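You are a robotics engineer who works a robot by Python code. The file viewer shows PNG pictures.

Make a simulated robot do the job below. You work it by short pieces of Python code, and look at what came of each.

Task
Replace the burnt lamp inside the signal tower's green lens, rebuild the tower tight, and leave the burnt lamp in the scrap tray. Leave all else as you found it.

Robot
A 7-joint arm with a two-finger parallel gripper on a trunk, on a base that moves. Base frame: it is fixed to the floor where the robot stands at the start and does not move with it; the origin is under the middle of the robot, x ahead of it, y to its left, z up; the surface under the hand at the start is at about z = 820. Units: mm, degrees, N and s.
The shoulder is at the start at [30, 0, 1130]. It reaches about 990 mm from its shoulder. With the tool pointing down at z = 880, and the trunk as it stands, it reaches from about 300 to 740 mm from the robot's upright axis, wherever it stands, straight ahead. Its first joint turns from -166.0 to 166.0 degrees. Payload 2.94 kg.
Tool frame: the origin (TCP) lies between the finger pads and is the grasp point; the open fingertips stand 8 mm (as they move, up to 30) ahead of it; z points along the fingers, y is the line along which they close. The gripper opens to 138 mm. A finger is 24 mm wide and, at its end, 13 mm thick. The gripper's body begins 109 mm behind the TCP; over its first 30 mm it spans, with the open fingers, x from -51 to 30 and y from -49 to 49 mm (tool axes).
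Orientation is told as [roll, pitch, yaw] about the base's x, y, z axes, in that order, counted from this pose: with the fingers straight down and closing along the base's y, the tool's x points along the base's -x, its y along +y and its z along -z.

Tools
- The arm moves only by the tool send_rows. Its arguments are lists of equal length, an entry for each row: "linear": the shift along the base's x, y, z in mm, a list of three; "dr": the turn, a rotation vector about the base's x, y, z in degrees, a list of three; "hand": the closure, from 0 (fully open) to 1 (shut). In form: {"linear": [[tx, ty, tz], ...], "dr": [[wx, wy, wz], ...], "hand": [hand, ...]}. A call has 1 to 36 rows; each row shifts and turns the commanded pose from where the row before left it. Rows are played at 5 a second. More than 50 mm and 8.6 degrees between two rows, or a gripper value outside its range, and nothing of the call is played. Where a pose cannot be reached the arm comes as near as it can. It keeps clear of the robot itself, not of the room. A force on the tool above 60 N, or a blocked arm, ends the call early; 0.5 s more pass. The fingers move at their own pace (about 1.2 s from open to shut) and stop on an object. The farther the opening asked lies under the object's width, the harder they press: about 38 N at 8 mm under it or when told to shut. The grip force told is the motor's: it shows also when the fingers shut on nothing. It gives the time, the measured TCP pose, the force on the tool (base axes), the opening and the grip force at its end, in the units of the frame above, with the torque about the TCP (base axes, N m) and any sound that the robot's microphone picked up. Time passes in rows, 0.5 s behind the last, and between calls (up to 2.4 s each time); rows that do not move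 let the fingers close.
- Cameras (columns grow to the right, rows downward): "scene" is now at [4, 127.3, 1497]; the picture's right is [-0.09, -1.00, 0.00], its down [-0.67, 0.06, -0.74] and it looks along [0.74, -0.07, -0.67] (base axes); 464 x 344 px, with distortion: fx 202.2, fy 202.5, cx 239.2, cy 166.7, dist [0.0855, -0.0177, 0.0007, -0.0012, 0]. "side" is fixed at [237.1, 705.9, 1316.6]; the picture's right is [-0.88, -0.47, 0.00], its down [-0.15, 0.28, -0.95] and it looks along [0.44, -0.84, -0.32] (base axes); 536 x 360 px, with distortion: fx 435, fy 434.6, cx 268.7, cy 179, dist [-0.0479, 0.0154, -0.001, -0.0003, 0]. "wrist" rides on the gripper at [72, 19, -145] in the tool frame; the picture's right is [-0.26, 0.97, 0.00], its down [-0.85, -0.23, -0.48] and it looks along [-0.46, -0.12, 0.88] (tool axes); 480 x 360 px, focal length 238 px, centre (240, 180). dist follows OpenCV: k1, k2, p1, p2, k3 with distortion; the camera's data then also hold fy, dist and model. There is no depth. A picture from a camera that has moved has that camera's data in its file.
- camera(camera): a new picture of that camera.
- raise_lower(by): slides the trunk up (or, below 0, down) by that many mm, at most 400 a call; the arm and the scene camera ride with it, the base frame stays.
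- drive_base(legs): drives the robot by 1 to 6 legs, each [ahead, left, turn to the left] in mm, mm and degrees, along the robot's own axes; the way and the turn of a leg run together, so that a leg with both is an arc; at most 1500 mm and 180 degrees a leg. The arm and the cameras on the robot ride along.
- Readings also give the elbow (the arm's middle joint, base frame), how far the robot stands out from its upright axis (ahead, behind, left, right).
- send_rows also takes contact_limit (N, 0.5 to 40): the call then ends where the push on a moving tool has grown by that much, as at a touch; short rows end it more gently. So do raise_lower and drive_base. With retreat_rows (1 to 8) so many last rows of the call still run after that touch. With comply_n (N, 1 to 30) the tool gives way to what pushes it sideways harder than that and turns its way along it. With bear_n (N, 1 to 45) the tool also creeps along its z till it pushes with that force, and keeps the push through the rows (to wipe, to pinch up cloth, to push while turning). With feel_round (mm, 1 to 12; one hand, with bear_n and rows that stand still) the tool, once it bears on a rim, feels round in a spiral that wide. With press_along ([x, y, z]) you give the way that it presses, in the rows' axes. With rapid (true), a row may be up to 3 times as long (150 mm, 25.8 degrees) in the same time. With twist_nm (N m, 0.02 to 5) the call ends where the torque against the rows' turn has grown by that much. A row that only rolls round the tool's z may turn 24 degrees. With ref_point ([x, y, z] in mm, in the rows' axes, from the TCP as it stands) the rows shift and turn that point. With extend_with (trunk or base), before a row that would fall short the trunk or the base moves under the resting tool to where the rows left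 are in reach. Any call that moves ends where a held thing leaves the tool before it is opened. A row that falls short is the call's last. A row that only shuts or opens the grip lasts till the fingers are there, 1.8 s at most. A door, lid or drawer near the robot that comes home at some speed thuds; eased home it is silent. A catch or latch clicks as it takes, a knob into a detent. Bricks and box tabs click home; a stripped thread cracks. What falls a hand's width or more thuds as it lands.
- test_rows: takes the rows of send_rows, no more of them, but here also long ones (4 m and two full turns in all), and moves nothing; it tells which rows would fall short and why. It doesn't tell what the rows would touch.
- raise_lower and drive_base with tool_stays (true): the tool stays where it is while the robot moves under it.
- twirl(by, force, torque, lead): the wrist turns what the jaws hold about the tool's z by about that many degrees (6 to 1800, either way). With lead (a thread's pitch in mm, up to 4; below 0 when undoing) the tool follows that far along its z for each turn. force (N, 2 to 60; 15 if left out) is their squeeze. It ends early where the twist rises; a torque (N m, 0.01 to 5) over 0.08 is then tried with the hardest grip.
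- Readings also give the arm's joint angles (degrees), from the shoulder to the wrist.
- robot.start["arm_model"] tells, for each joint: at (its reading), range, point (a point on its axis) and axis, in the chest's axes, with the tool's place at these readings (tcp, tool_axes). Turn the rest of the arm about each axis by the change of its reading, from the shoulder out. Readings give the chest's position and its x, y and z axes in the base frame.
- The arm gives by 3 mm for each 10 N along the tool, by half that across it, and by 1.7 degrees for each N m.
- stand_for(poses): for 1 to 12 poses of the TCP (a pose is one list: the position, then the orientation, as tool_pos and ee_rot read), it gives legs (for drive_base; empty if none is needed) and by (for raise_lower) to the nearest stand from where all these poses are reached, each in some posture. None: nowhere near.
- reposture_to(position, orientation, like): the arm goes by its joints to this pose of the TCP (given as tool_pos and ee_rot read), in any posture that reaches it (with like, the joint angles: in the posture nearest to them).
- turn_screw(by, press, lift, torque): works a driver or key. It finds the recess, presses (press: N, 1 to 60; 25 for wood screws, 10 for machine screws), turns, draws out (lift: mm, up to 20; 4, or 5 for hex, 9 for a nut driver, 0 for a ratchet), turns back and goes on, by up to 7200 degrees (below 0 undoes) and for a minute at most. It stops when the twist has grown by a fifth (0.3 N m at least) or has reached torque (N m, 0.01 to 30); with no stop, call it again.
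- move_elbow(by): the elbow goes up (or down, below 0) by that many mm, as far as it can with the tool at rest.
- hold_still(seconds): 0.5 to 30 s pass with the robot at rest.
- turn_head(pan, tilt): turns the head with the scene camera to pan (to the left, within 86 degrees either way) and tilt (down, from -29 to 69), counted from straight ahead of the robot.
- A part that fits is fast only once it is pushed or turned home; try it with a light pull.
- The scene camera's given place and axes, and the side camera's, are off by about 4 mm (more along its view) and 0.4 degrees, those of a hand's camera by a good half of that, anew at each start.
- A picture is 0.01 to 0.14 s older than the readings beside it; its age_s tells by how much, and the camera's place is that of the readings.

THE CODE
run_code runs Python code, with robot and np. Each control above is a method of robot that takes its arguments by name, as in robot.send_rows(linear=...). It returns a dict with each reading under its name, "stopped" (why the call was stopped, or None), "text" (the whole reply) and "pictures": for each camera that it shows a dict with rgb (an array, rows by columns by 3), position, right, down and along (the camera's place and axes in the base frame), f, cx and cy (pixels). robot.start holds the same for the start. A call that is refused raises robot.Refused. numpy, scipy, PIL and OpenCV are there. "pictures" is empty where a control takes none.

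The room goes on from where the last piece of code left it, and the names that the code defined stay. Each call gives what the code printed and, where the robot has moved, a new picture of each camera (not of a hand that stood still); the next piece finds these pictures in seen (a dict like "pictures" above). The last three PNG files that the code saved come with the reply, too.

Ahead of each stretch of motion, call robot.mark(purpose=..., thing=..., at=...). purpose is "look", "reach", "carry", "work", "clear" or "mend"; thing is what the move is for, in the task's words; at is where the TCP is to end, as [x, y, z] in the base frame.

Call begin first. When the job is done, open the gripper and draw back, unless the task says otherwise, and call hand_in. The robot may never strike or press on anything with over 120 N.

Request:
begin()

```text
The code runs in /workdir/runs/start0.
time_s: 0.0
tool_pos: [432.2, 7.1, 1181.5]
ee_rot: [0.0, 0.1, 0.0]
ft_force: [-0.8, 0.0, 0.0]
torque: [0.0, 0.04, -0.02]
grip_width: 137.9
finger_force: 0.0
joint angles: [11.2, 3.0, 12.7, 98.3, -0.7, 78.8, 1.6]
elbow: [85.2, -4.0, 1487.4]
trunk travel left (down, up): [-350.0, 104.0]
robot x, y, heading: [0.6, 4.6, -0.2]
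stands out: [483.0, 283.0, 283.0, 283.0]
chest position: [-0.6, -0.4, 1129.2]
chest axes: [[1.0, 0.0, 0.0], [0.0, 1.0, 0.0], [0.0, 0.0, 1.0]]
head pan, tilt: [-5.2, 42.2]
at 0 s; pictures: scene, wrist, side
```

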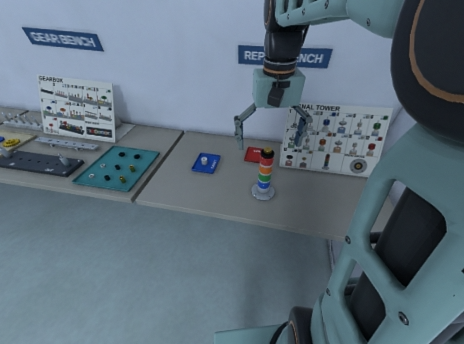

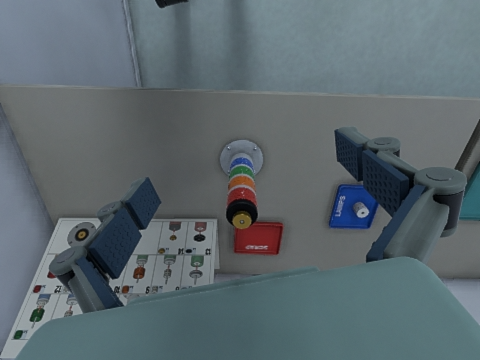

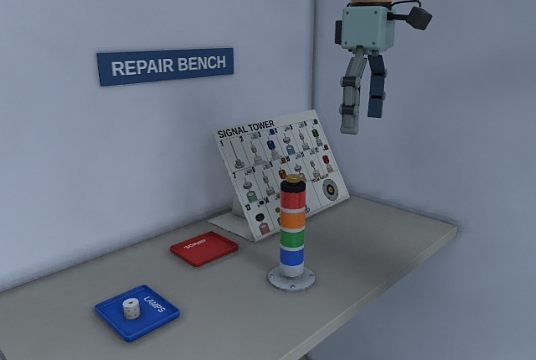

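```python
from PIL import Image
import cv2, json
print(robot.start.keys())
for k,v in robot.start['pictures'].items():
    print(k,{a:(b if a!='rgb' else b.shape) for a,b in v.items()})
print(robot.start['arm_model'])
def crop(p,box,s,name):
    im=Image.fromarray(p['rgb']).crop(box)
    im=im.resize((im.width*s,im.height*s),Image.BICUBIC); im.save(name)
P=robot.start['pictures']
crop(P['side'],(200,100,370,300),6,'a.png')
crop(P['wrist'],(0,200,240,360),5,'b.png')
crop(P['scene'],(180,90,410,210),5,'c.png')
```

```text
dict_keys(['stopped', 'text', 'time_s', 'tool_pos', 'ee_rot', 'ft_force', 'torque', 'grip_width', 'finger_force', 'joint angles', 'elbow', 'trunk travel left (down, up)', 'robot x, y, heading', 'stands out', 'chest position', 'chest axes', 'head pan, tilt', 'pictures', 'arm_model'])
scene {'position': array([   4. ,  127.3, 1497. ]), 'right': array([-0.0908, -0.9959,  0.    ]), 'down': array([-0.6693,  0.061 , -0.7405]), 'along': array([ 0.7374, -0.0672, -0.6721]), 'f': 202.2, 'cx': 239.2, 'cy': 166.7, 'fy': 202.5, 'dist': array([ 0.0855, -0.0177,  0.0007, -0.0012,  0.    ]), 'model': 'radial', 'age_s': 0.023, 'rgb': (344, 464, 3)}
wrist {'position': array([ 360.6,   27.5, 1325.3]), 'right': array([2.615e-01, 9.652e-01, 8.000e-04]), 'down': array([ 0.8488, -0.2304,  0.4758]), 'along': array([ 0.4594, -0.1237, -0.8796]), 'f': 238.1, 'cx': 240.0, 'cy': 180.0, 'age_s': 0.039, 'rgb': (360, 480, 3)}
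side {'position': array([ 237.1,  705.9, 1316.6]), 'right': array([-0.8846, -0.4664,  0.    ]), 'down': array([-0.1495,  0.2837, -0.9472]), 'along': array([ 0.4417, -0.8379, -0.3207]), 'f': 435.0, 'cx': 268.7, 'cy': 179.0, 'fy': 434.6, 'dist': array([-0.0479,  0.0154, -0.001 , -0.0003,  0.    ]), 'model': 'radial', 'age_s': 0.068, 'rgb': (360, 536, 3)}
{'at': [11.16, 2.99, 12.68, 98.31, -0.67, 78.77, 1.64], 'range': [[-164.0, 164.0], [-84.0, 118.0], [-147.0, 147.0], [2.0, 147.0], [-164.0, 164.0], [-115.0, 115.0], [-172.0, 172.0]], 'point': [[30.0, 0.0, -140.0], [30.0, 0.0, 0.0], [35.5, -1.1, 107.9], [82.6, -2.7, 357.8], [199.1, 0.2, 369.5], [432.4, 6.9, 323.2], [432.4, 6.9, 253.2]], 'axis': [[0.0, 0.0, -1.0], [0.1936, 0.9811, 0.0], [0.0512, -0.0101, 0.9986], [-0.0263, 0.9996, 0.0115], [0.9805, 0.028, -0.1947], [-0.0286, 0.9996, -0.0001], [0.0001, -0.0001, -1.0]], 'slides': [False, False, False, False, False, False, False], 'tcp': [432.4, 6.9, 51.2], 'tool_axes': [[-1.0, 0.0, -0.0001], [0.0, 1.0, -0.0001], [0.0001, -0.0001, -1.0]]}
at 0 s; pictures: a.png, b.png, c.png
```

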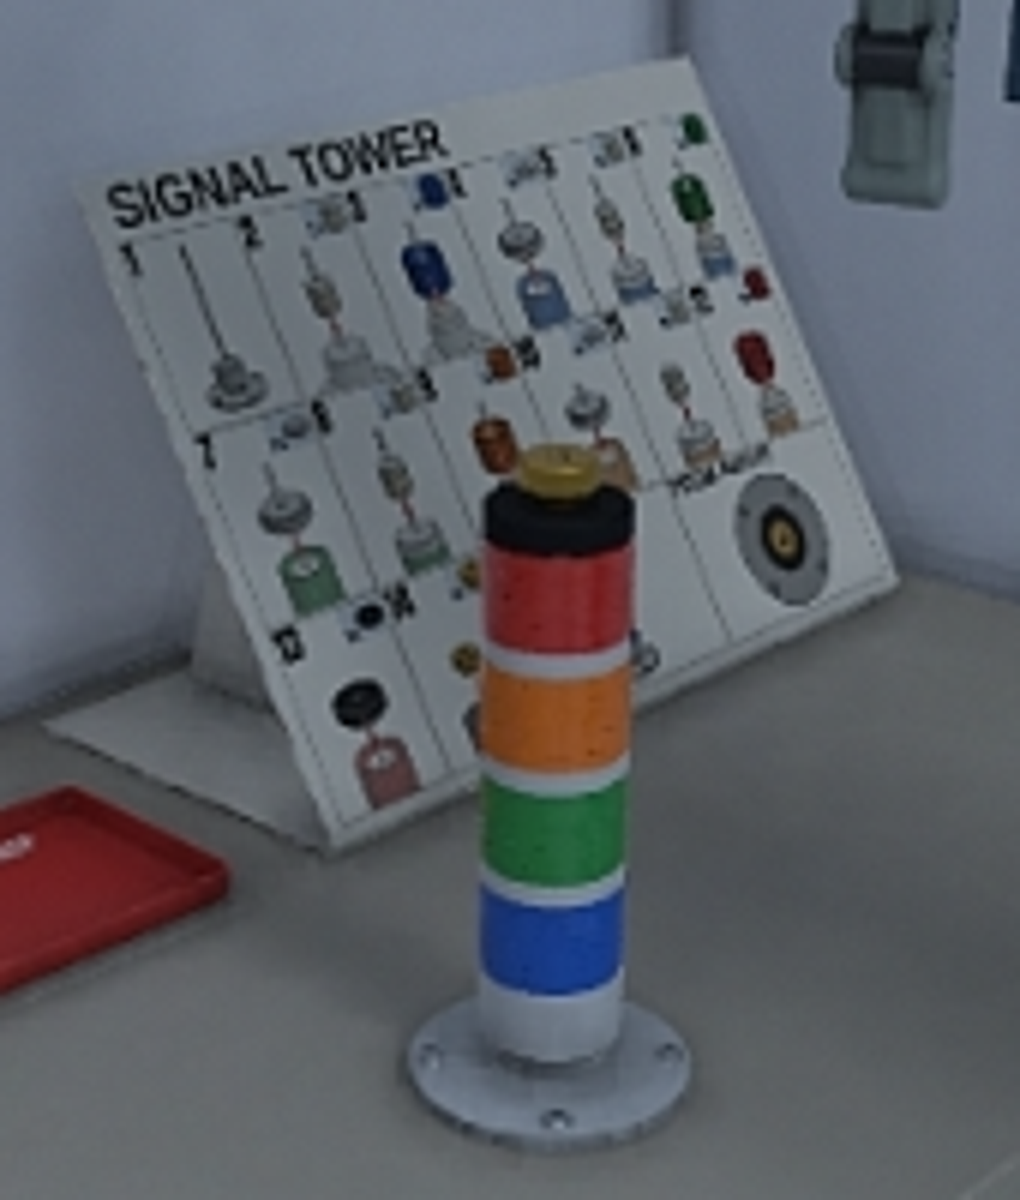

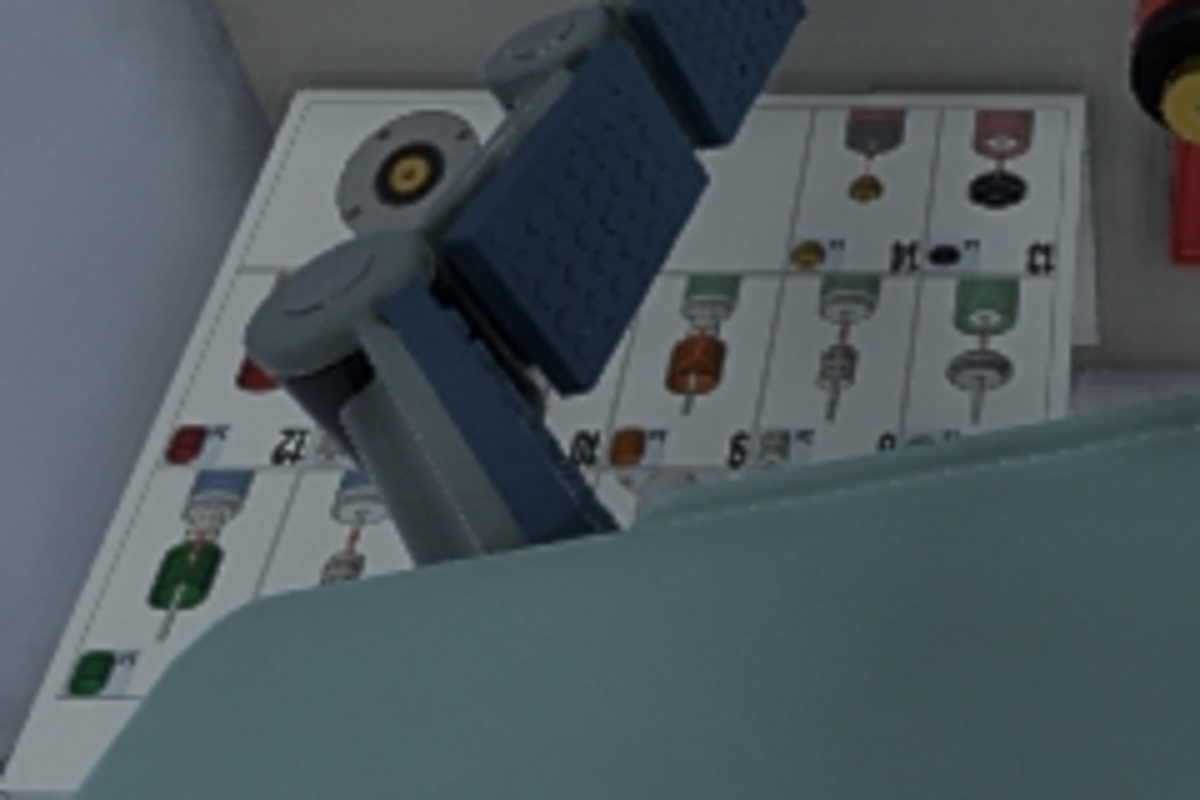

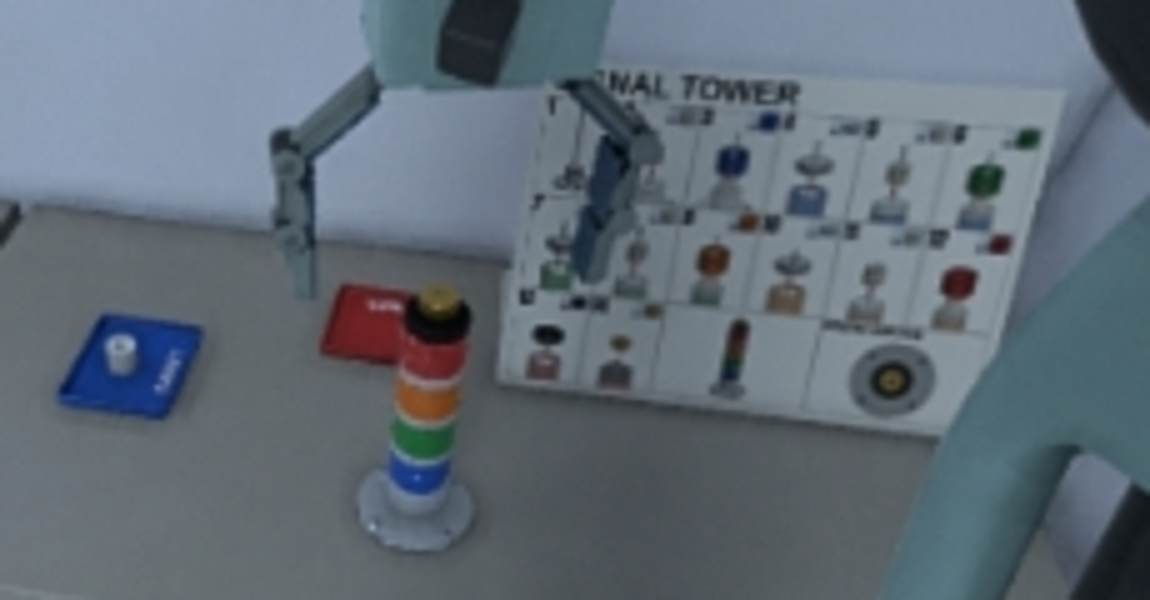

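```python
def grab(cam,n=6):
    ims=[];p=None
    for i in range(n):
        r=robot.camera(camera=cam); p=r['pictures'][cam]; ims.append(p['rgb'].astype(float))
    p=dict(p); p['rgb']=np.clip(np.mean(ims,0)+.5,0,255).astype(np.uint8); return p
def Kd(p):
    K=np.array([[p['f'],0,p['cx']],[0,p.get('fy',p['f']),p['cy']],[0,0,1.]]); d=np.array(p.get('dist',np.zeros(5)),float); return K,d
def Rm(p):
    R=np.array([p['right'],p['down'],p['along']],float)
    U,_,V=np.linalg.svd(R); return U@V
def ray(p,u,v):
    K,d=Kd(p); x=cv2.undistortPoints(np.array([[[u,v]]],float),K,d)[0,0]
    w=Rm(p).T@np.array([x[0],x[1],1]); return np.array(p['position'],float),w/np.linalg.norm(w)
def proj(p,X):
    K,d=Kd(p); X=np.atleast_2d(np.array(X,float)); Y=(X-p['position'])@Rm(p).T
    return cv2.projectPoints(Y,np.zeros(3),np.zeros(3),K,d)[0][:,0,:]
def atz(p,u,v,z):
    o,w=ray(p,u,v); return o+w*(z-o[2])/w[2]
def tri(obs):
    A=np.zeros((3,3));b=np.zeros(3);rs=[ray(*o) for o in obs]
    for o,w in rs:
        M=np.eye(3)-np.outer(w,w);A+=M;b+=M@o
    X=np.linalg.solve(A,b); return X,[np.linalg.norm(np.cross(X-o,w)) for o,w in rs]
def crop(p,box,s,name,gam=1.0,grid=0,marks=None):
    a=p['rgb'].astype(float)/255
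    a=(np.clip(a,0,1)**gam*255).astype(np.uint8)
    im=Image.fromarray(a).crop(box)
    im=im.resize((im.width*s,im.height*s),Image.BICUBIC); a=np.array(im)
    if grid:
        for u in range((box[0]//grid+1)*grid,box[2],grid):
            x=int((u-box[0]+.5)*s); cv2.line(a,(x,0),(x,10),(255,255,0),1); cv2.putText(a,str(u),(x-12,24),0,.4,(255,255,0),1)
        for v in range((box[1]//grid+1)*grid,box[3],grid):
            y=int((v-box[1]+.5)*s); cv2.line(a,(0,y),(10,y),(255,255,0),1); cv2.putText(a,str(v),(12,y+4),0,.4,(255,255,0),1)
    if marks is not None:
        for u,v in marks:
            cv2.circle(a,(int((u-box[0]+.5)*s),int((v-box[1]+.5)*s)),1,(255,0,255),-1)
    Image.fromarray(a).save(name)
S0=grab('side',10);W0=grab('wrist',10);C0=grab('scene',10)
crop(S0,(255,165,330,300),9,'a.png',.7,10)
crop(W0,(205,130,280,240),10,'b.png',.7,10)
crop(C0,(235,135,295,210),12,'c.png',.7,10)
print(robot.camera(camera='side')['text'])
```

```text
taken
at 0 s; pictures: a.png, b.png, c.png
```

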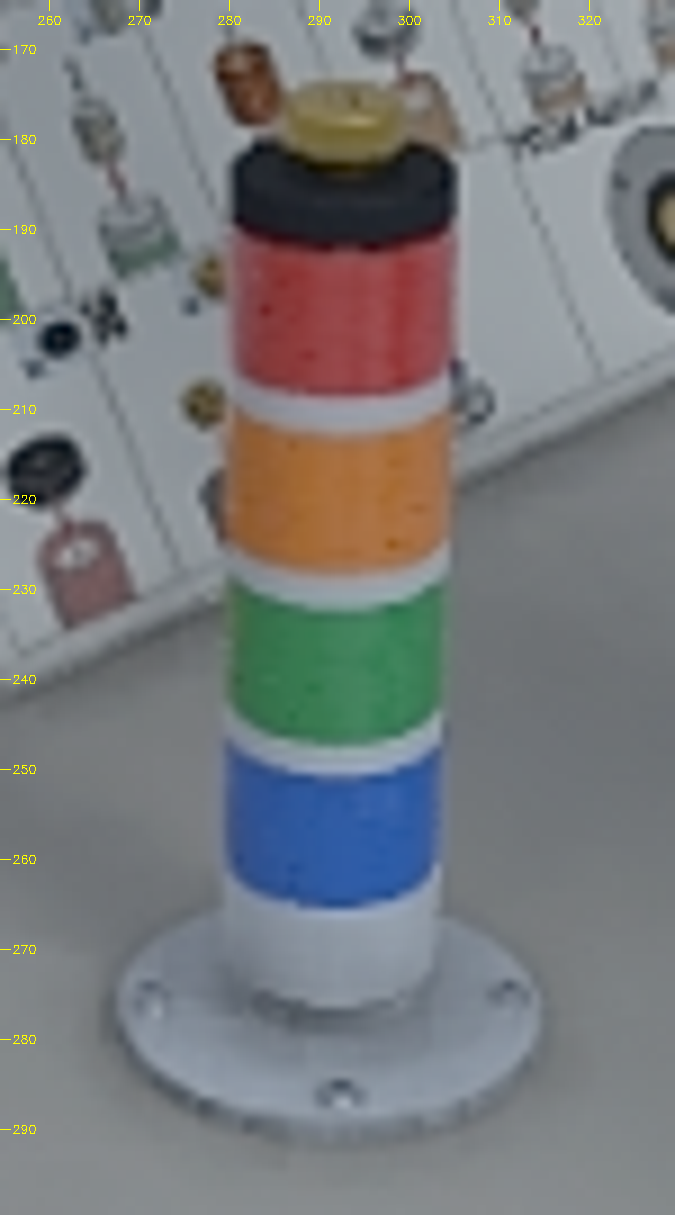

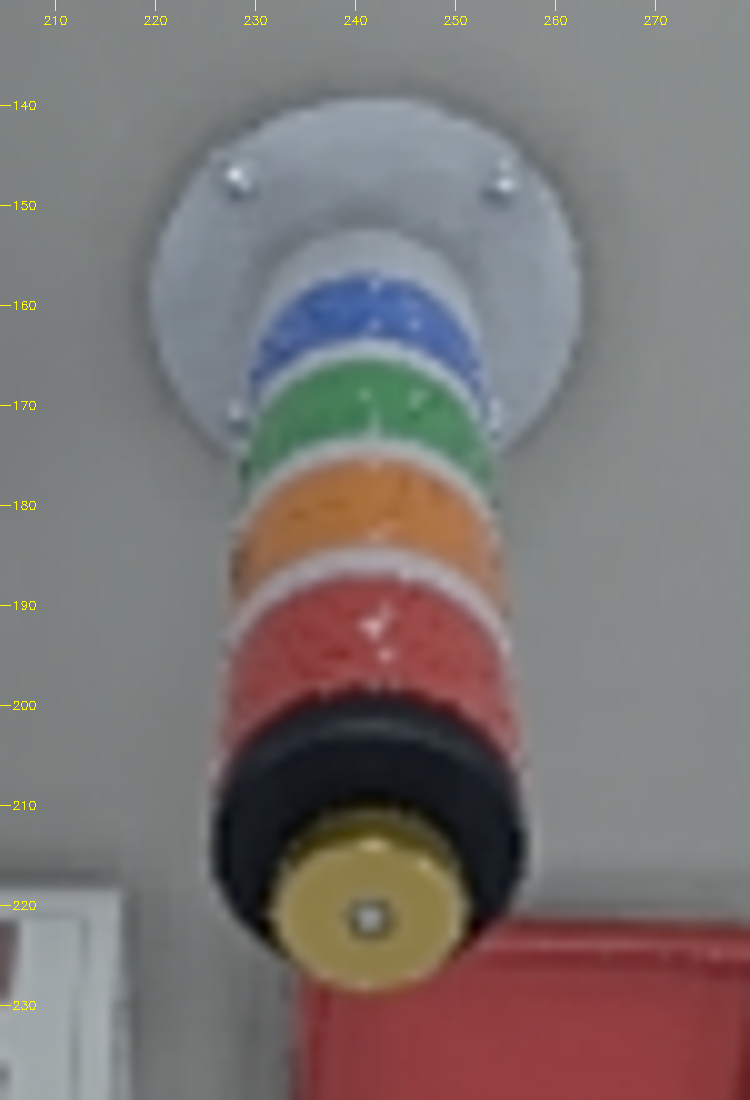

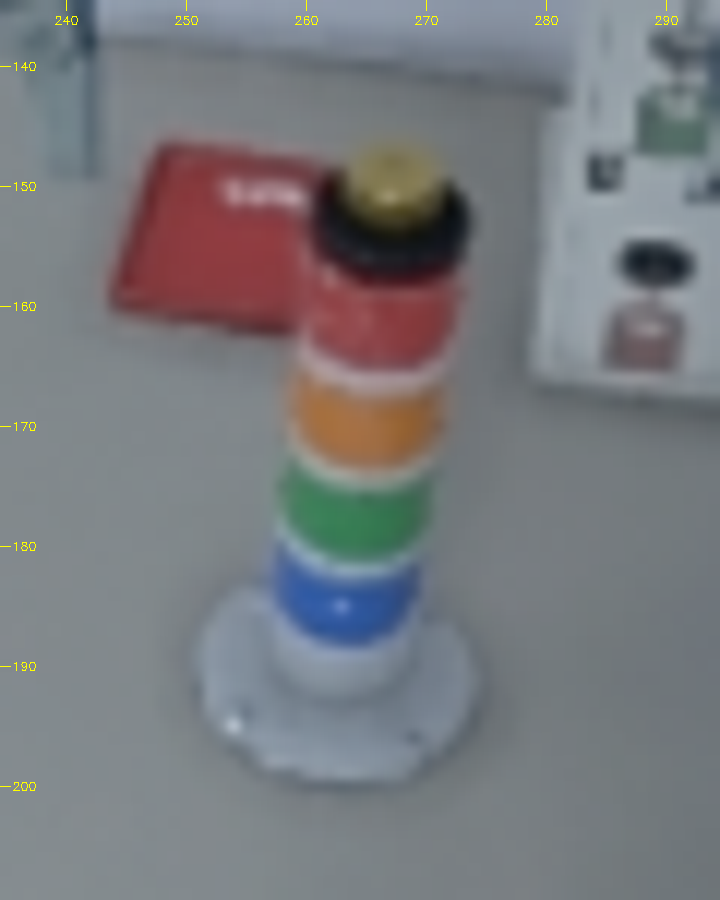

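```python
print(tri([(S0,292.7,176.3),(W0,241.4,221.2),(C0,267.3,148.8)]))
print(tri([(S0,292.7,176.3),(W0,241.4,221.2)]))
print(tri([(S0,291.2,277),(W0,241.1,159.5),(C0,262.5,190.7)]))
print(tri([(S0,291.2,277),(W0,241.1,159.5)]))
print('screws')
print(tri([(S0,292.4,286.2),(W0,254.8,147.5)]))
print(tri([(S0,311.1,275.2),(W0,228.2,147.4)]))
print(tri([(S0,271.3,275.7),(W0,254,171)]))
crop(S0,(85,220,250,350),7,'a.png',.7,10)
crop(W0,(225,170,390,265),7,'b.png',.7,10)
crop(C0,(130,120,400,260),4,'c.png',.7,10)
```

```text
(array([ 571.08458651,  -26.14545528, 1052.62618179]), [np.float64(2.43630096813052), np.float64(2.1452174840789446), np.float64(4.3139647074620635)])
(array([ 570.61771383,  -27.0403571 , 1049.94031995]), [np.float64(0.05915086907343356), np.float64(0.05915086907341689)])
(array([570.63053345, -25.90675386, 827.96335542]), [np.float64(2.4793035470880644), np.float64(0.6876030844452476), np.float64(2.9996128324906475)])
(array([570.1384416, -26.5593346, 825.6938502]), [np.float64(0.7442851112254181), np.float64(0.7442851112253915)])
screws
(array([549.41394332,  10.5763534 , 829.84538547]), [np.float64(0.05891007147938547), np.float64(0.05891007147933465)])
(array([532.93176132, -45.99391668, 830.03938254]), [np.float64(0.753037653566927), np.float64(0.7530376535666269)])
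(array([605.16342857,  -4.59571792, 830.19497411]), [np.float64(0.3128738355320153), np.float64(0.31287383553216785)])
at 0 s; pictures: a.png, b.png, c.png
```

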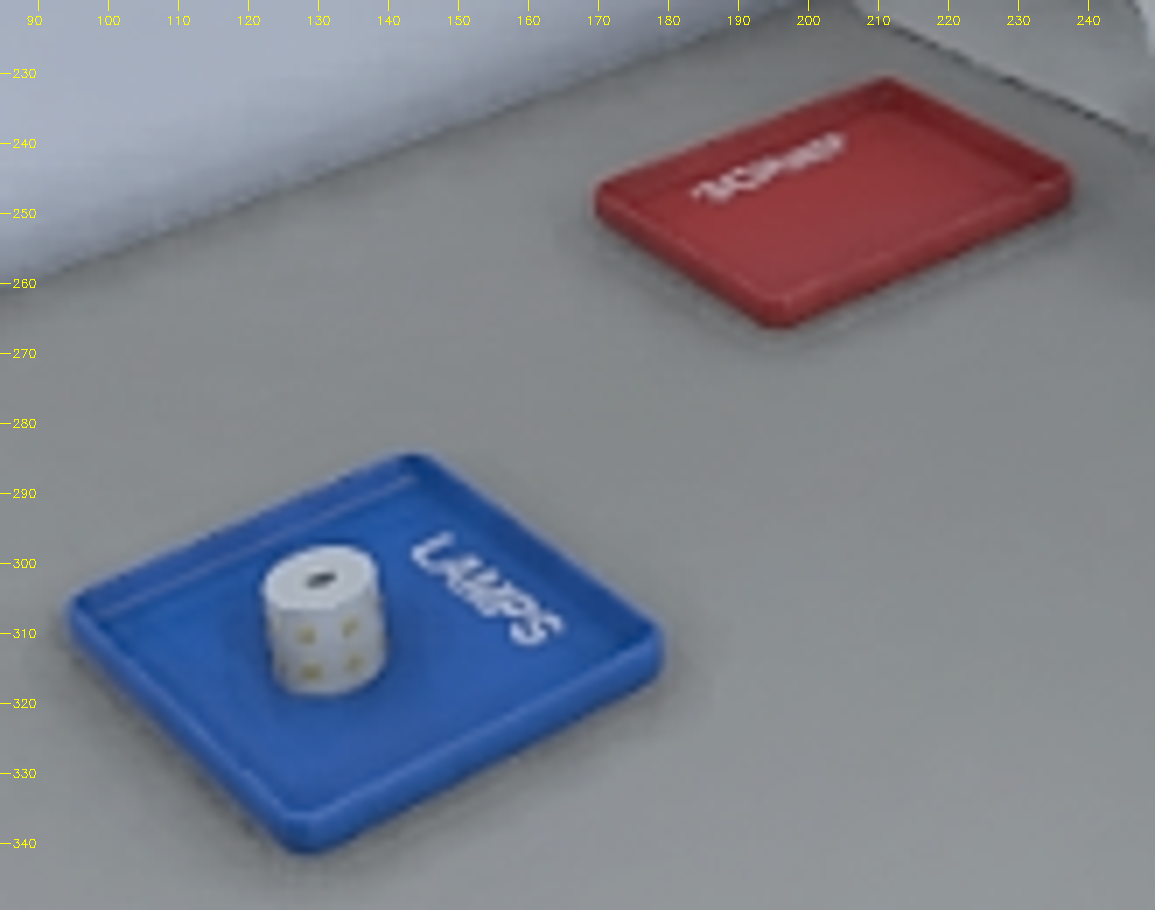

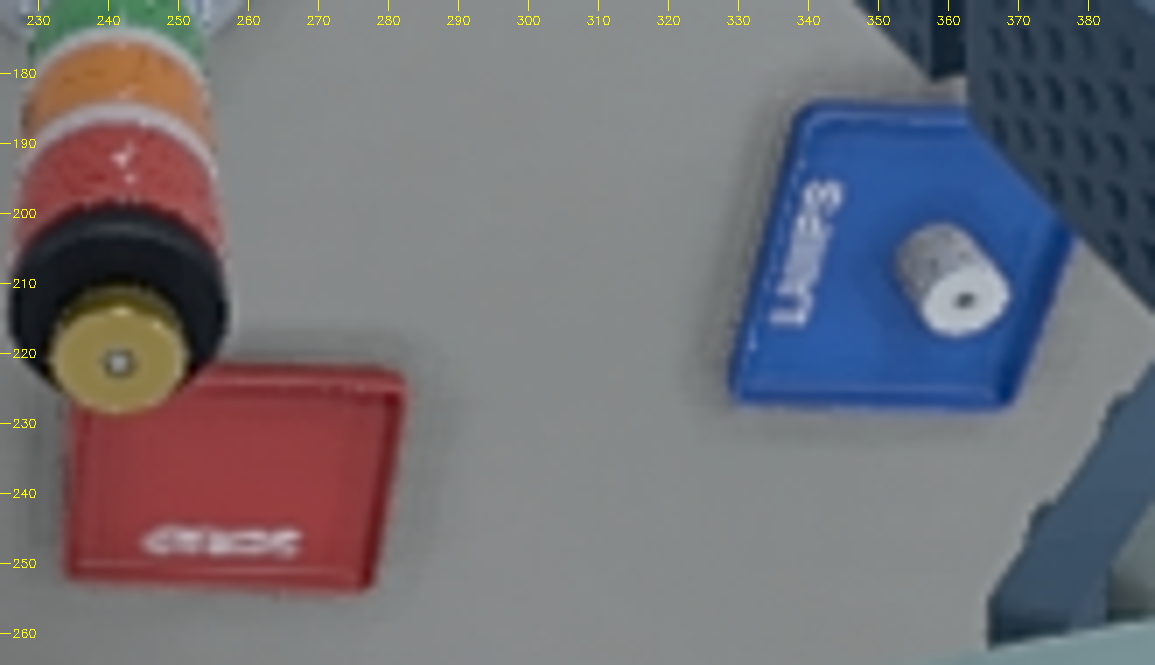

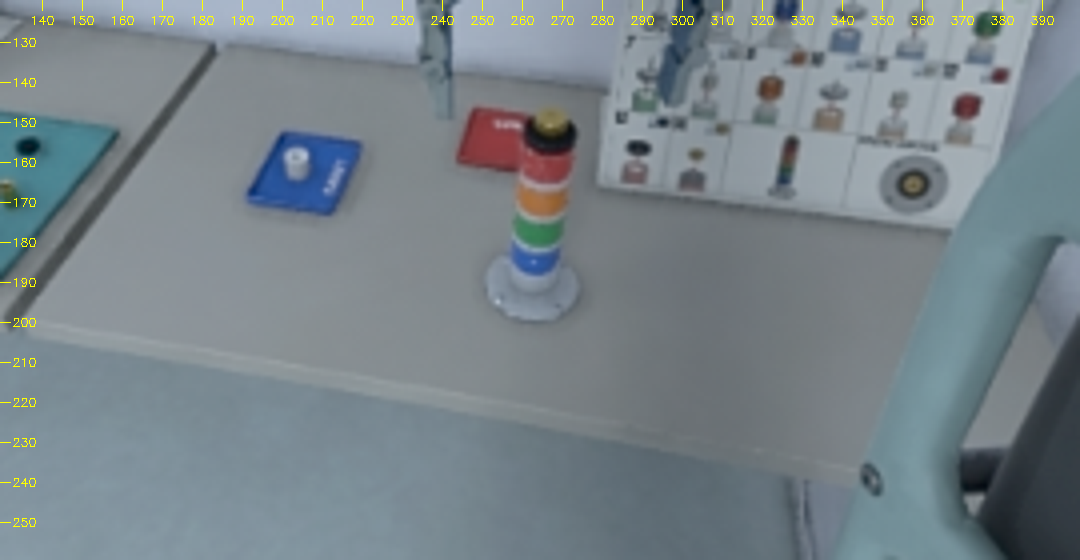

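```python
print('lamp top',tri([(S0,130.3,302.3),(W0,362.3,212.4)]), tri([(S0,130.3,302.3),(W0,362.3,212.4),(C0,203.8,158.3)]))
print('scrap corners',tri([(S0,196,263),(W0,282,223)]),tri([(S0,169.5,247),(W0,277.5,253.5)]),tri([(S0,211,231),(W0,234,252)]))
for uv in [(136,201),(346,237),(183,131),(279,166),(366,177)]:
    print(uv,atz(C0,*uv,820))
for uv in [(0,85),(479,98),(220,218),(58,217)]:
    print('w',uv,atz(W0,*uv,820))
for uv in [(458,229),(280,359),(255,242),(350,197)]:
    print('s',uv,atz(S0,*uv,820))
T=np.array([570.4,-26.8])
# heights of near edge of bands in side cam
def band(p,u,v,r,T=T):
    o,w=ray(p,u,v); d=T-o[:2]; L=np.linalg.norm(d)-r
    return o[2]+w[2]*L/np.linalg.norm(w[:2])
# radius
def width(p,u1,u2,v,X):
    o,a=ray(p,u1,v);_,b=ray(p,u2,v); return np.linalg.norm(a-b)*np.linalg.norm(X-o)
print('lens dia',width(S0,280.2,305,200,np.array([*T,1010])),'nut',width(S0,285.8,299.6,178,np.array([*T,1045])),width(W0,231.6,251.3,221,np.array([*T,1050])),'cap',width(W0,225.5,257.5,214,np.array([*T,1030])),'base',width(W0,219.5,262.7,159,np.array([*T,826])))
print('lamp dia',width(S0,122,138.4,303,np.array([700,210,850])))
for n,v in [('cap top',186.3),('cap bot',192.3),('red bot',208.6),('or top',212.8),('or bot',228.3),('gr top',232.2),('gr bot',247.3),('bl top',250.6),('bl bot',265.3),('base',276.6)]:
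    print(n,band(S0,292,v,25))
print('nut',band(S0,292.7,179,13.5),band(S0,292.7,182.8,13.5))
```

```text
lamp top (array([775.69069427, 226.82496736, 849.20042967]), [np.float64(0.35009052626332915), np.float64(0.3500905262634259)]) (array([775.98890742, 228.45595393, 853.82017577]), [np.float64(3.3515107408822287), np.float64(4.442664103424599), np.float64(7.384730907512969)])
scrap corners (array([772.67767219,  30.89257609, 832.2765676 ]), [np.float64(2.1132247317084647), np.float64(2.1132247317082284)]) (array([875.45343545,  -1.21021446, 832.32174924]), [np.float64(1.1429412723483843), np.float64(1.1429412723484758)]) (array([ 837.06762311, -118.1373391 ,  833.41393666]), [np.float64(1.5251124143396428), np.float64(1.5251124143399468)])
(136, 201) [576.66006871 501.45983035 820.        ]
(346, 237) [ 345.64817051 -282.75187875  820.        ]
(183, 131) [1100.99680316  372.10567462  820.        ]
(279, 166) [ 733.99406651 -138.59202788  820.        ]
(366, 177) [ 624.18816702 -514.8451699   820.        ]
w (0, 85) [ 293.14717601 -446.86176995  820.        ]
w (479, 98) [568.79764416 475.55293542 820.        ]
w (220, 218) [ 720.80827533 -124.37803238  820.        ]
w (58, 217) [ 605.91900581 -534.8644239   820.        ]
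s (458, 229) [ 278.04060382 -457.79482046  820.        ]
s (280, 359) [483.78821863 198.97042805 820.        ]
s (255, 242) [ 722.5538365  -141.63703361  820.        ]
s (350, 197) [ 609.31943947 -554.01225177  820.        ]
lens dia 48.921178031116185 nut 26.880052684879196 28.543312785579648 cap 48.62436206236747 base 97.9730827602169
lamp dia 27.68806505338274
cap top 1038.2922834389658
cap bot 1026.1144747119747
red bot 992.430157118297
or top 983.6040481506122
or bot 950.4896248679682
gr top 942.0196973658892
gr bot 908.6819298696618
bl top 901.2780907529732
bl bot 867.7627094636862
base 841.3850246455934
nut 1049.0917042437932 1041.3696558626095
at 0 s; pictures: none, as the robot has not moved
```

```python
poses=[[570,-27,1130,0,0,0],[570,-27,950,0,0,0],[776,227,855,0,0,0],[776,227,950,0,0,0],[805,-40,860,0,0,0],[805,-40,950,0,0,0],[540,110,850,0,0,0],[670,200,850,0,0,0]]
r=robot.stand_for(poses=poses); print(r)
for uv in [(127,339),(179,311),(144,285),(94,306)]: print(atz(S0,*uv,830))
for uv in [(196,263),(238,245),(211,231),(169.5,247)]: print(atz(S0,*uv,832))
crop(C0,(150,200,464,344),3,'a.png',.7,20)
crop(W0,(320,110,480,270),6,'b.png',.6,10)
crop(W0,(40,160,200,320),6,'c.png',.6,10)
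```

```text
{'stopped': None, 'text': 'legs: [[225.0, 75.0, 0.0]]\nby: 0.0', 'legs': [[225.0, 75.0, 0.0]], 'by': 0.0, 'pictures': {}}
[726.41631506 288.0295103  830.        ]
[699.10162681 184.35663047 830.        ]
[817.64225658 148.84597998 830.        ]
[849.92704049 248.77651384 830.        ]
[776.0762138   28.96356239 832.        ]
[739.12794899 -88.33255127 832.        ]
[ 841.21088728 -122.05954498  832.        ]
[877.74093393  -2.71009068 832.        ]
at 0 s; pictures: scene, wrist, side, a.png, b.png, c.png
```

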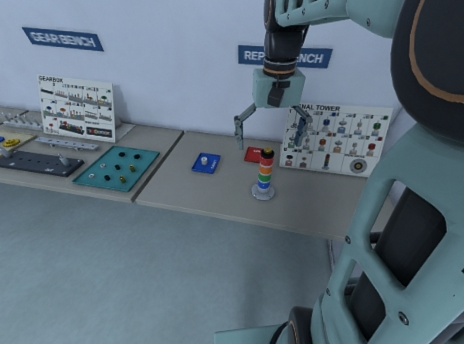

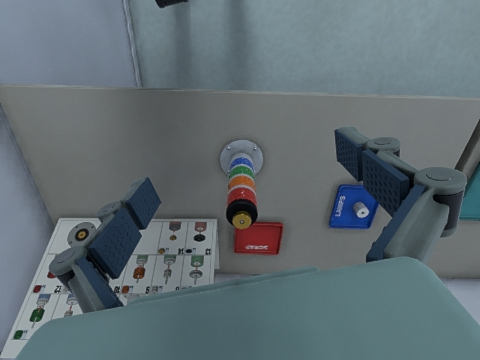

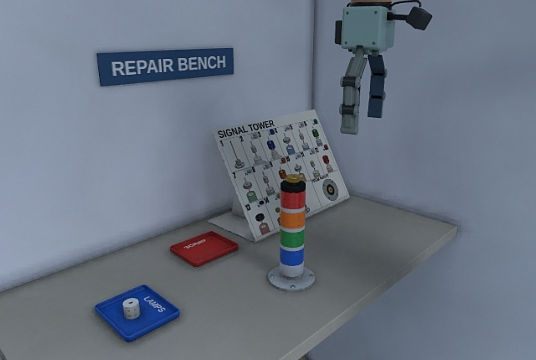

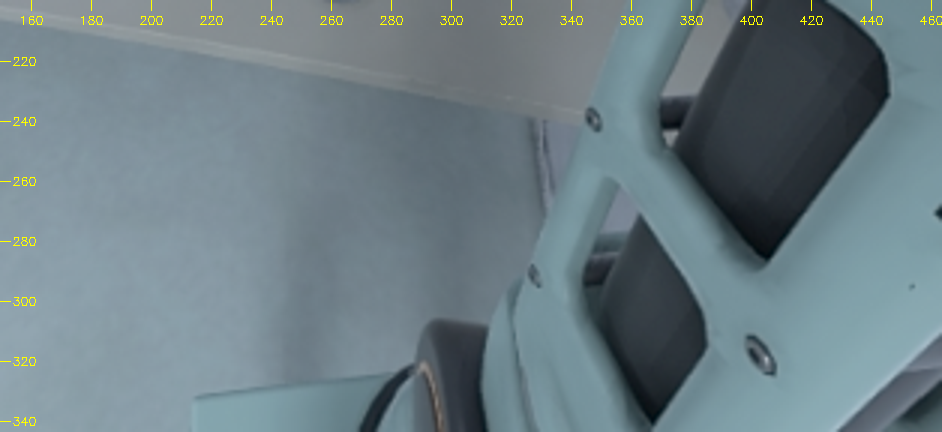

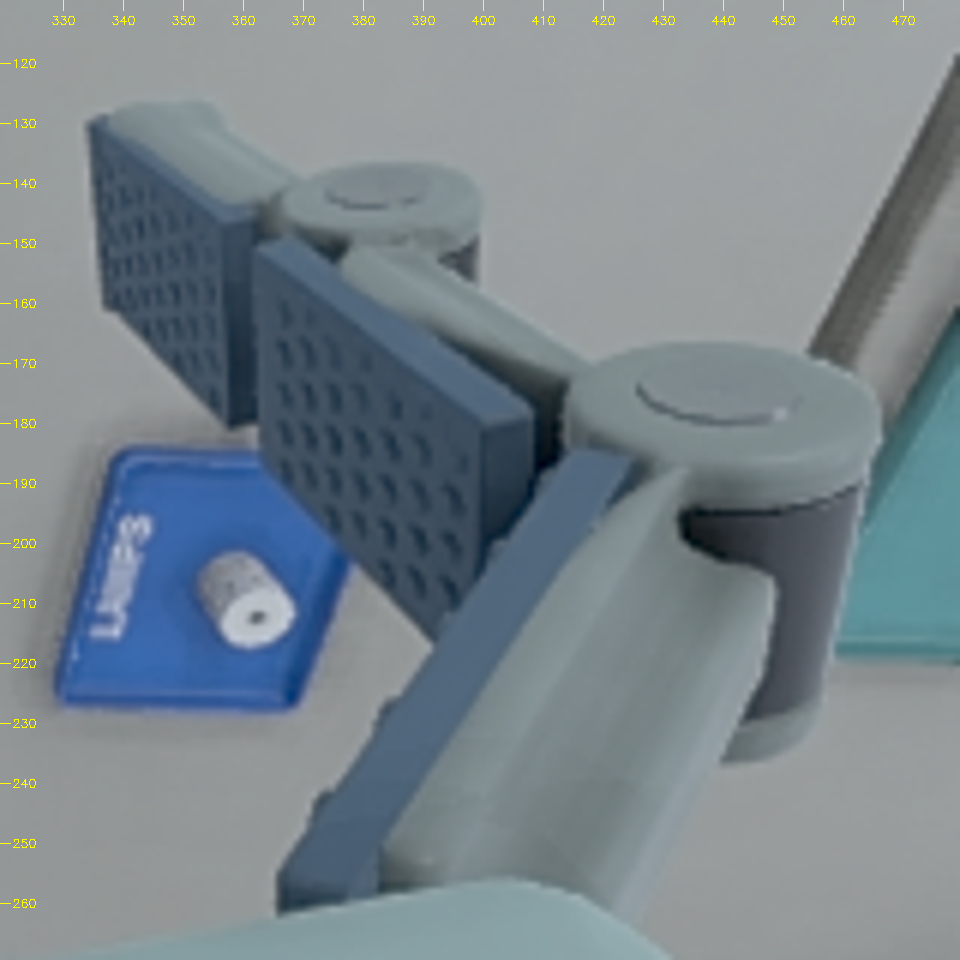

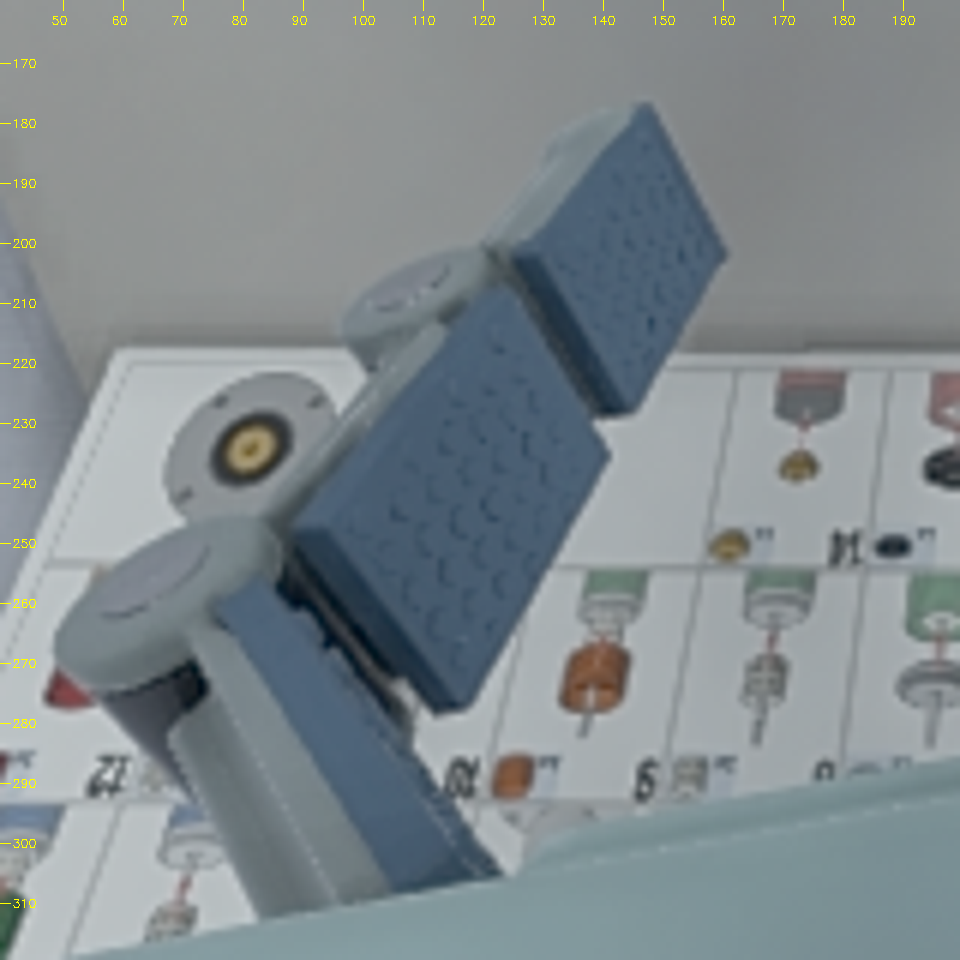

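```python
from scipy.spatial.transform import Rotation as Rot
R0=np.diag([-1.,1,-1])
def Rtool(e): return Rot.from_euler('xyz',e,degrees=True).as_matrix()@R0
st=robot.start; p0=np.array(st['tool_pos']); 
def padpt(p,u,v,y,pos,e):
    o,w=ray(p,u,v); R=Rtool(e); o=R.T@(o-pos); w=R.T@w; return o+w*(y-o[1])/w[1]
for uv in [(334,129.5),(336.8,160.5),(356,146.5),(357.5,180.5),(362,152),(399.6,180.7)]: print(padpt(W0,*uv,69,p0,st['ee_rot']).round(1))
for uv in [(148,176.5),(160.8,202),(128,202.3),(145,228.3),(124,207.3),(141,235.3),(93,248.5),(117.5,277.5)]: print(padpt(W0,*uv,-69,p0,st['ee_rot']).round(1))
for sh in [(100,30),(130,40),(160,50)]:
    print(sh)
    for q in poses:
        d=np.array(q[:3])-[sh[0],sh[1],0]-p0
        r=robot.test_rows(linear=[d.tolist()],dr=[[0,0,0]],hand=[0]); print(q[:3],r['text'][:160].replace('\n',' | '))
```

```text
[10.8 69.  11.8]
[-12.3  69.   11.4]
[ 11.7  69.  -22.4]
[ -9.8  69.  -22.6]
[ 11.4  69.  -29.6]
[ 12.4  69.  -62.2]
[  8.9 -69.   16.9]
[-14.9 -69.   16.5]
[  9.6 -69.  -19.2]
[-13.2 -69.  -17.8]
[  9.8 -69.  -24.8]
[-13.  -69.  -24.9]
[ 10.  -69.  -59.2]
[-12.4 -69.  -58.1]
(100, 30)
[570, -27, 1130] every row is in reach
[570, -27, 950] every row is in reach
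[776, 227, 855] every row is in reach
[776, 227, 950] every row is in reach
[805, -40, 860] every row is in reach
[805, -40, 950] every row is in reach
[540, 110, 850] every row is in reach
[670, 200, 850] every row is in reach
(130, 40)
[570, -27, 1130] every row is in reach
[570, -27, 950] every row is in reach
[776, 227, 855] every row is in reach
[776, 227, 950] every row is in reach
[805, -40, 860] every row is in reach
[805, -40, 950] every row is in reach
[540, 110, 850] every row is in reach
[670, 200, 850] every row is in reach
(160, 50)
[570, -27, 1130] every row is in reach
[570, -27, 950] every row is in reach
[776, 227, 855] every row is in reach
[776, 227, 950] every row is in reach
[805, -40, 860] every row is in reach
[805, -40, 950] every row is in reach
[540, 110, 850] every row is in reach
[670, 200, 850] every row is in reach
at 0 s; pictures: scene, wrist, side
```

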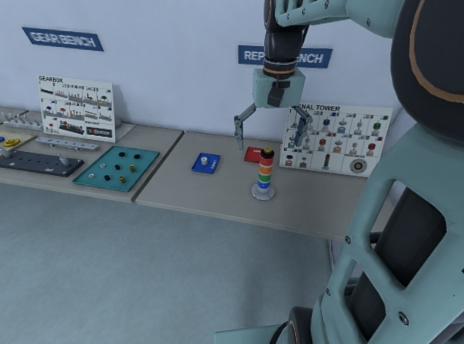

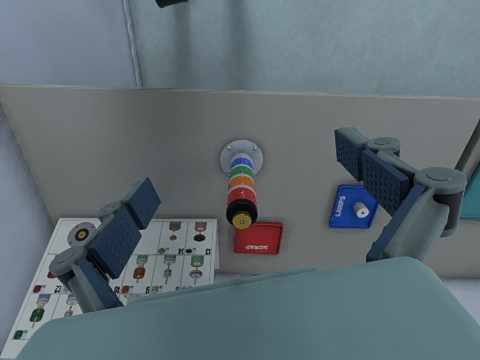

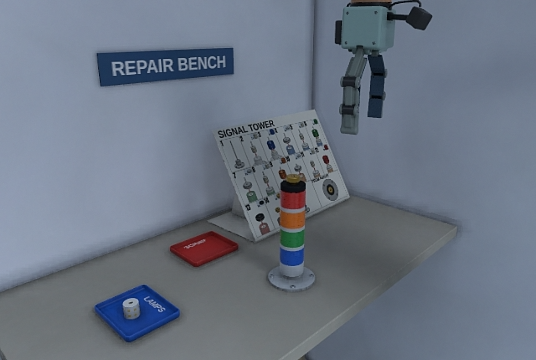

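```python
def show(r):
    print({k:r.get(k) for k in ['stopped','time_s','tool_pos','ee_rot','ft_force','torque','grip_width','finger_force']})
robot.mark(purpose='reach',thing='brass nut on the signal tower',at=[547,7,1181])
r=robot.drive_base(legs=[[115,0,0]]); print(r['text']); last=r
```

```text
time_s: 1.5
tool_pos: [546.7, 6.7, 1180.1]
ee_rot: [0.0, 0.1, 0.0]
ft_force: [0.6, 0.4, 0.1]
torque: [0.02, 0.0, -0.04]
grip_width: 137.9
finger_force: 0.0
joint angles: [11.2, 3.0, 12.7, 98.3, -0.7, 78.8, 1.6]
elbow: [198.2, -3.4, 1489.5]
trunk travel left (down, up): [-350.0, 104.0]
robot x, y, heading: [115.2, 2.1, 0.0]
stands out: [484.0, 283.0, 283.0, 283.0]
chest position: [115.0, 1.3, 1129.4]
chest axes: [[1.0, 0.0, -0.0002], [0.0, 1.0, 0.0], [0.0002, 0.0, 1.0]]
head pan, tilt: [-5.2, 42.2]
at 1 s; pictures: scene, wrist, side
```

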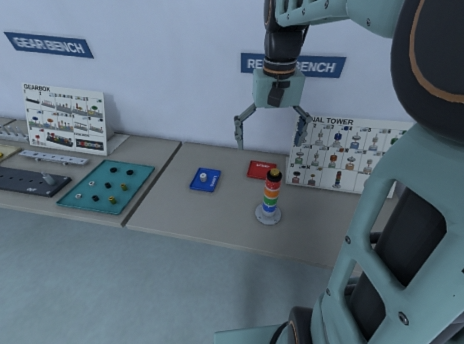

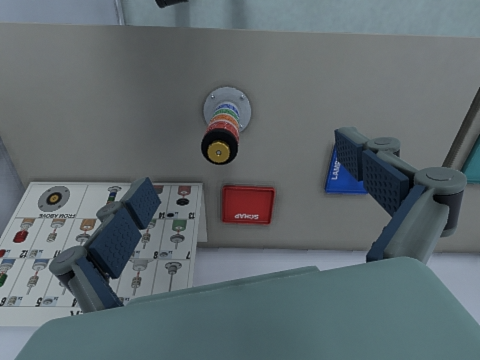

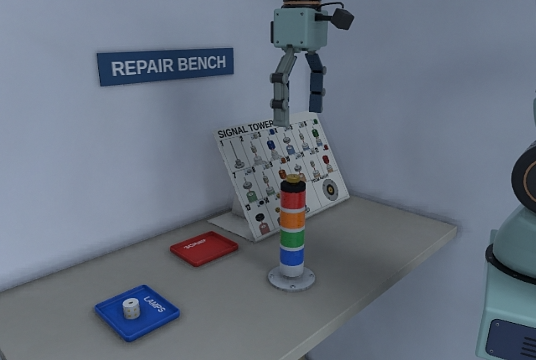

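```python
S1=grab('side',8);W1=grab('wrist',10);C1=grab('scene',10); pose1=(np.array(last['tool_pos']),last['ee_rot'])
crop(W1,(190,80,265,175),10,'a.png',.7,10,marks=proj(W1,[[570.4,-26.8,1050]]))
a=dict(W1); a['rgb']=W1['rgb'][::-1,::-1].copy()
crop(a,(270,40,480,185),6,'b.png',.7)
crop(C1,(280,110,410,205),9,'c.png',.7)
print(W1['position'],proj(W1,[[570.4,-26.8,1050]]))
```

```text
[ 475.    27.3 1325.8] [[218.24135734 149.67404578]]
at 1 s; pictures: a.png, b.png, c.png
```

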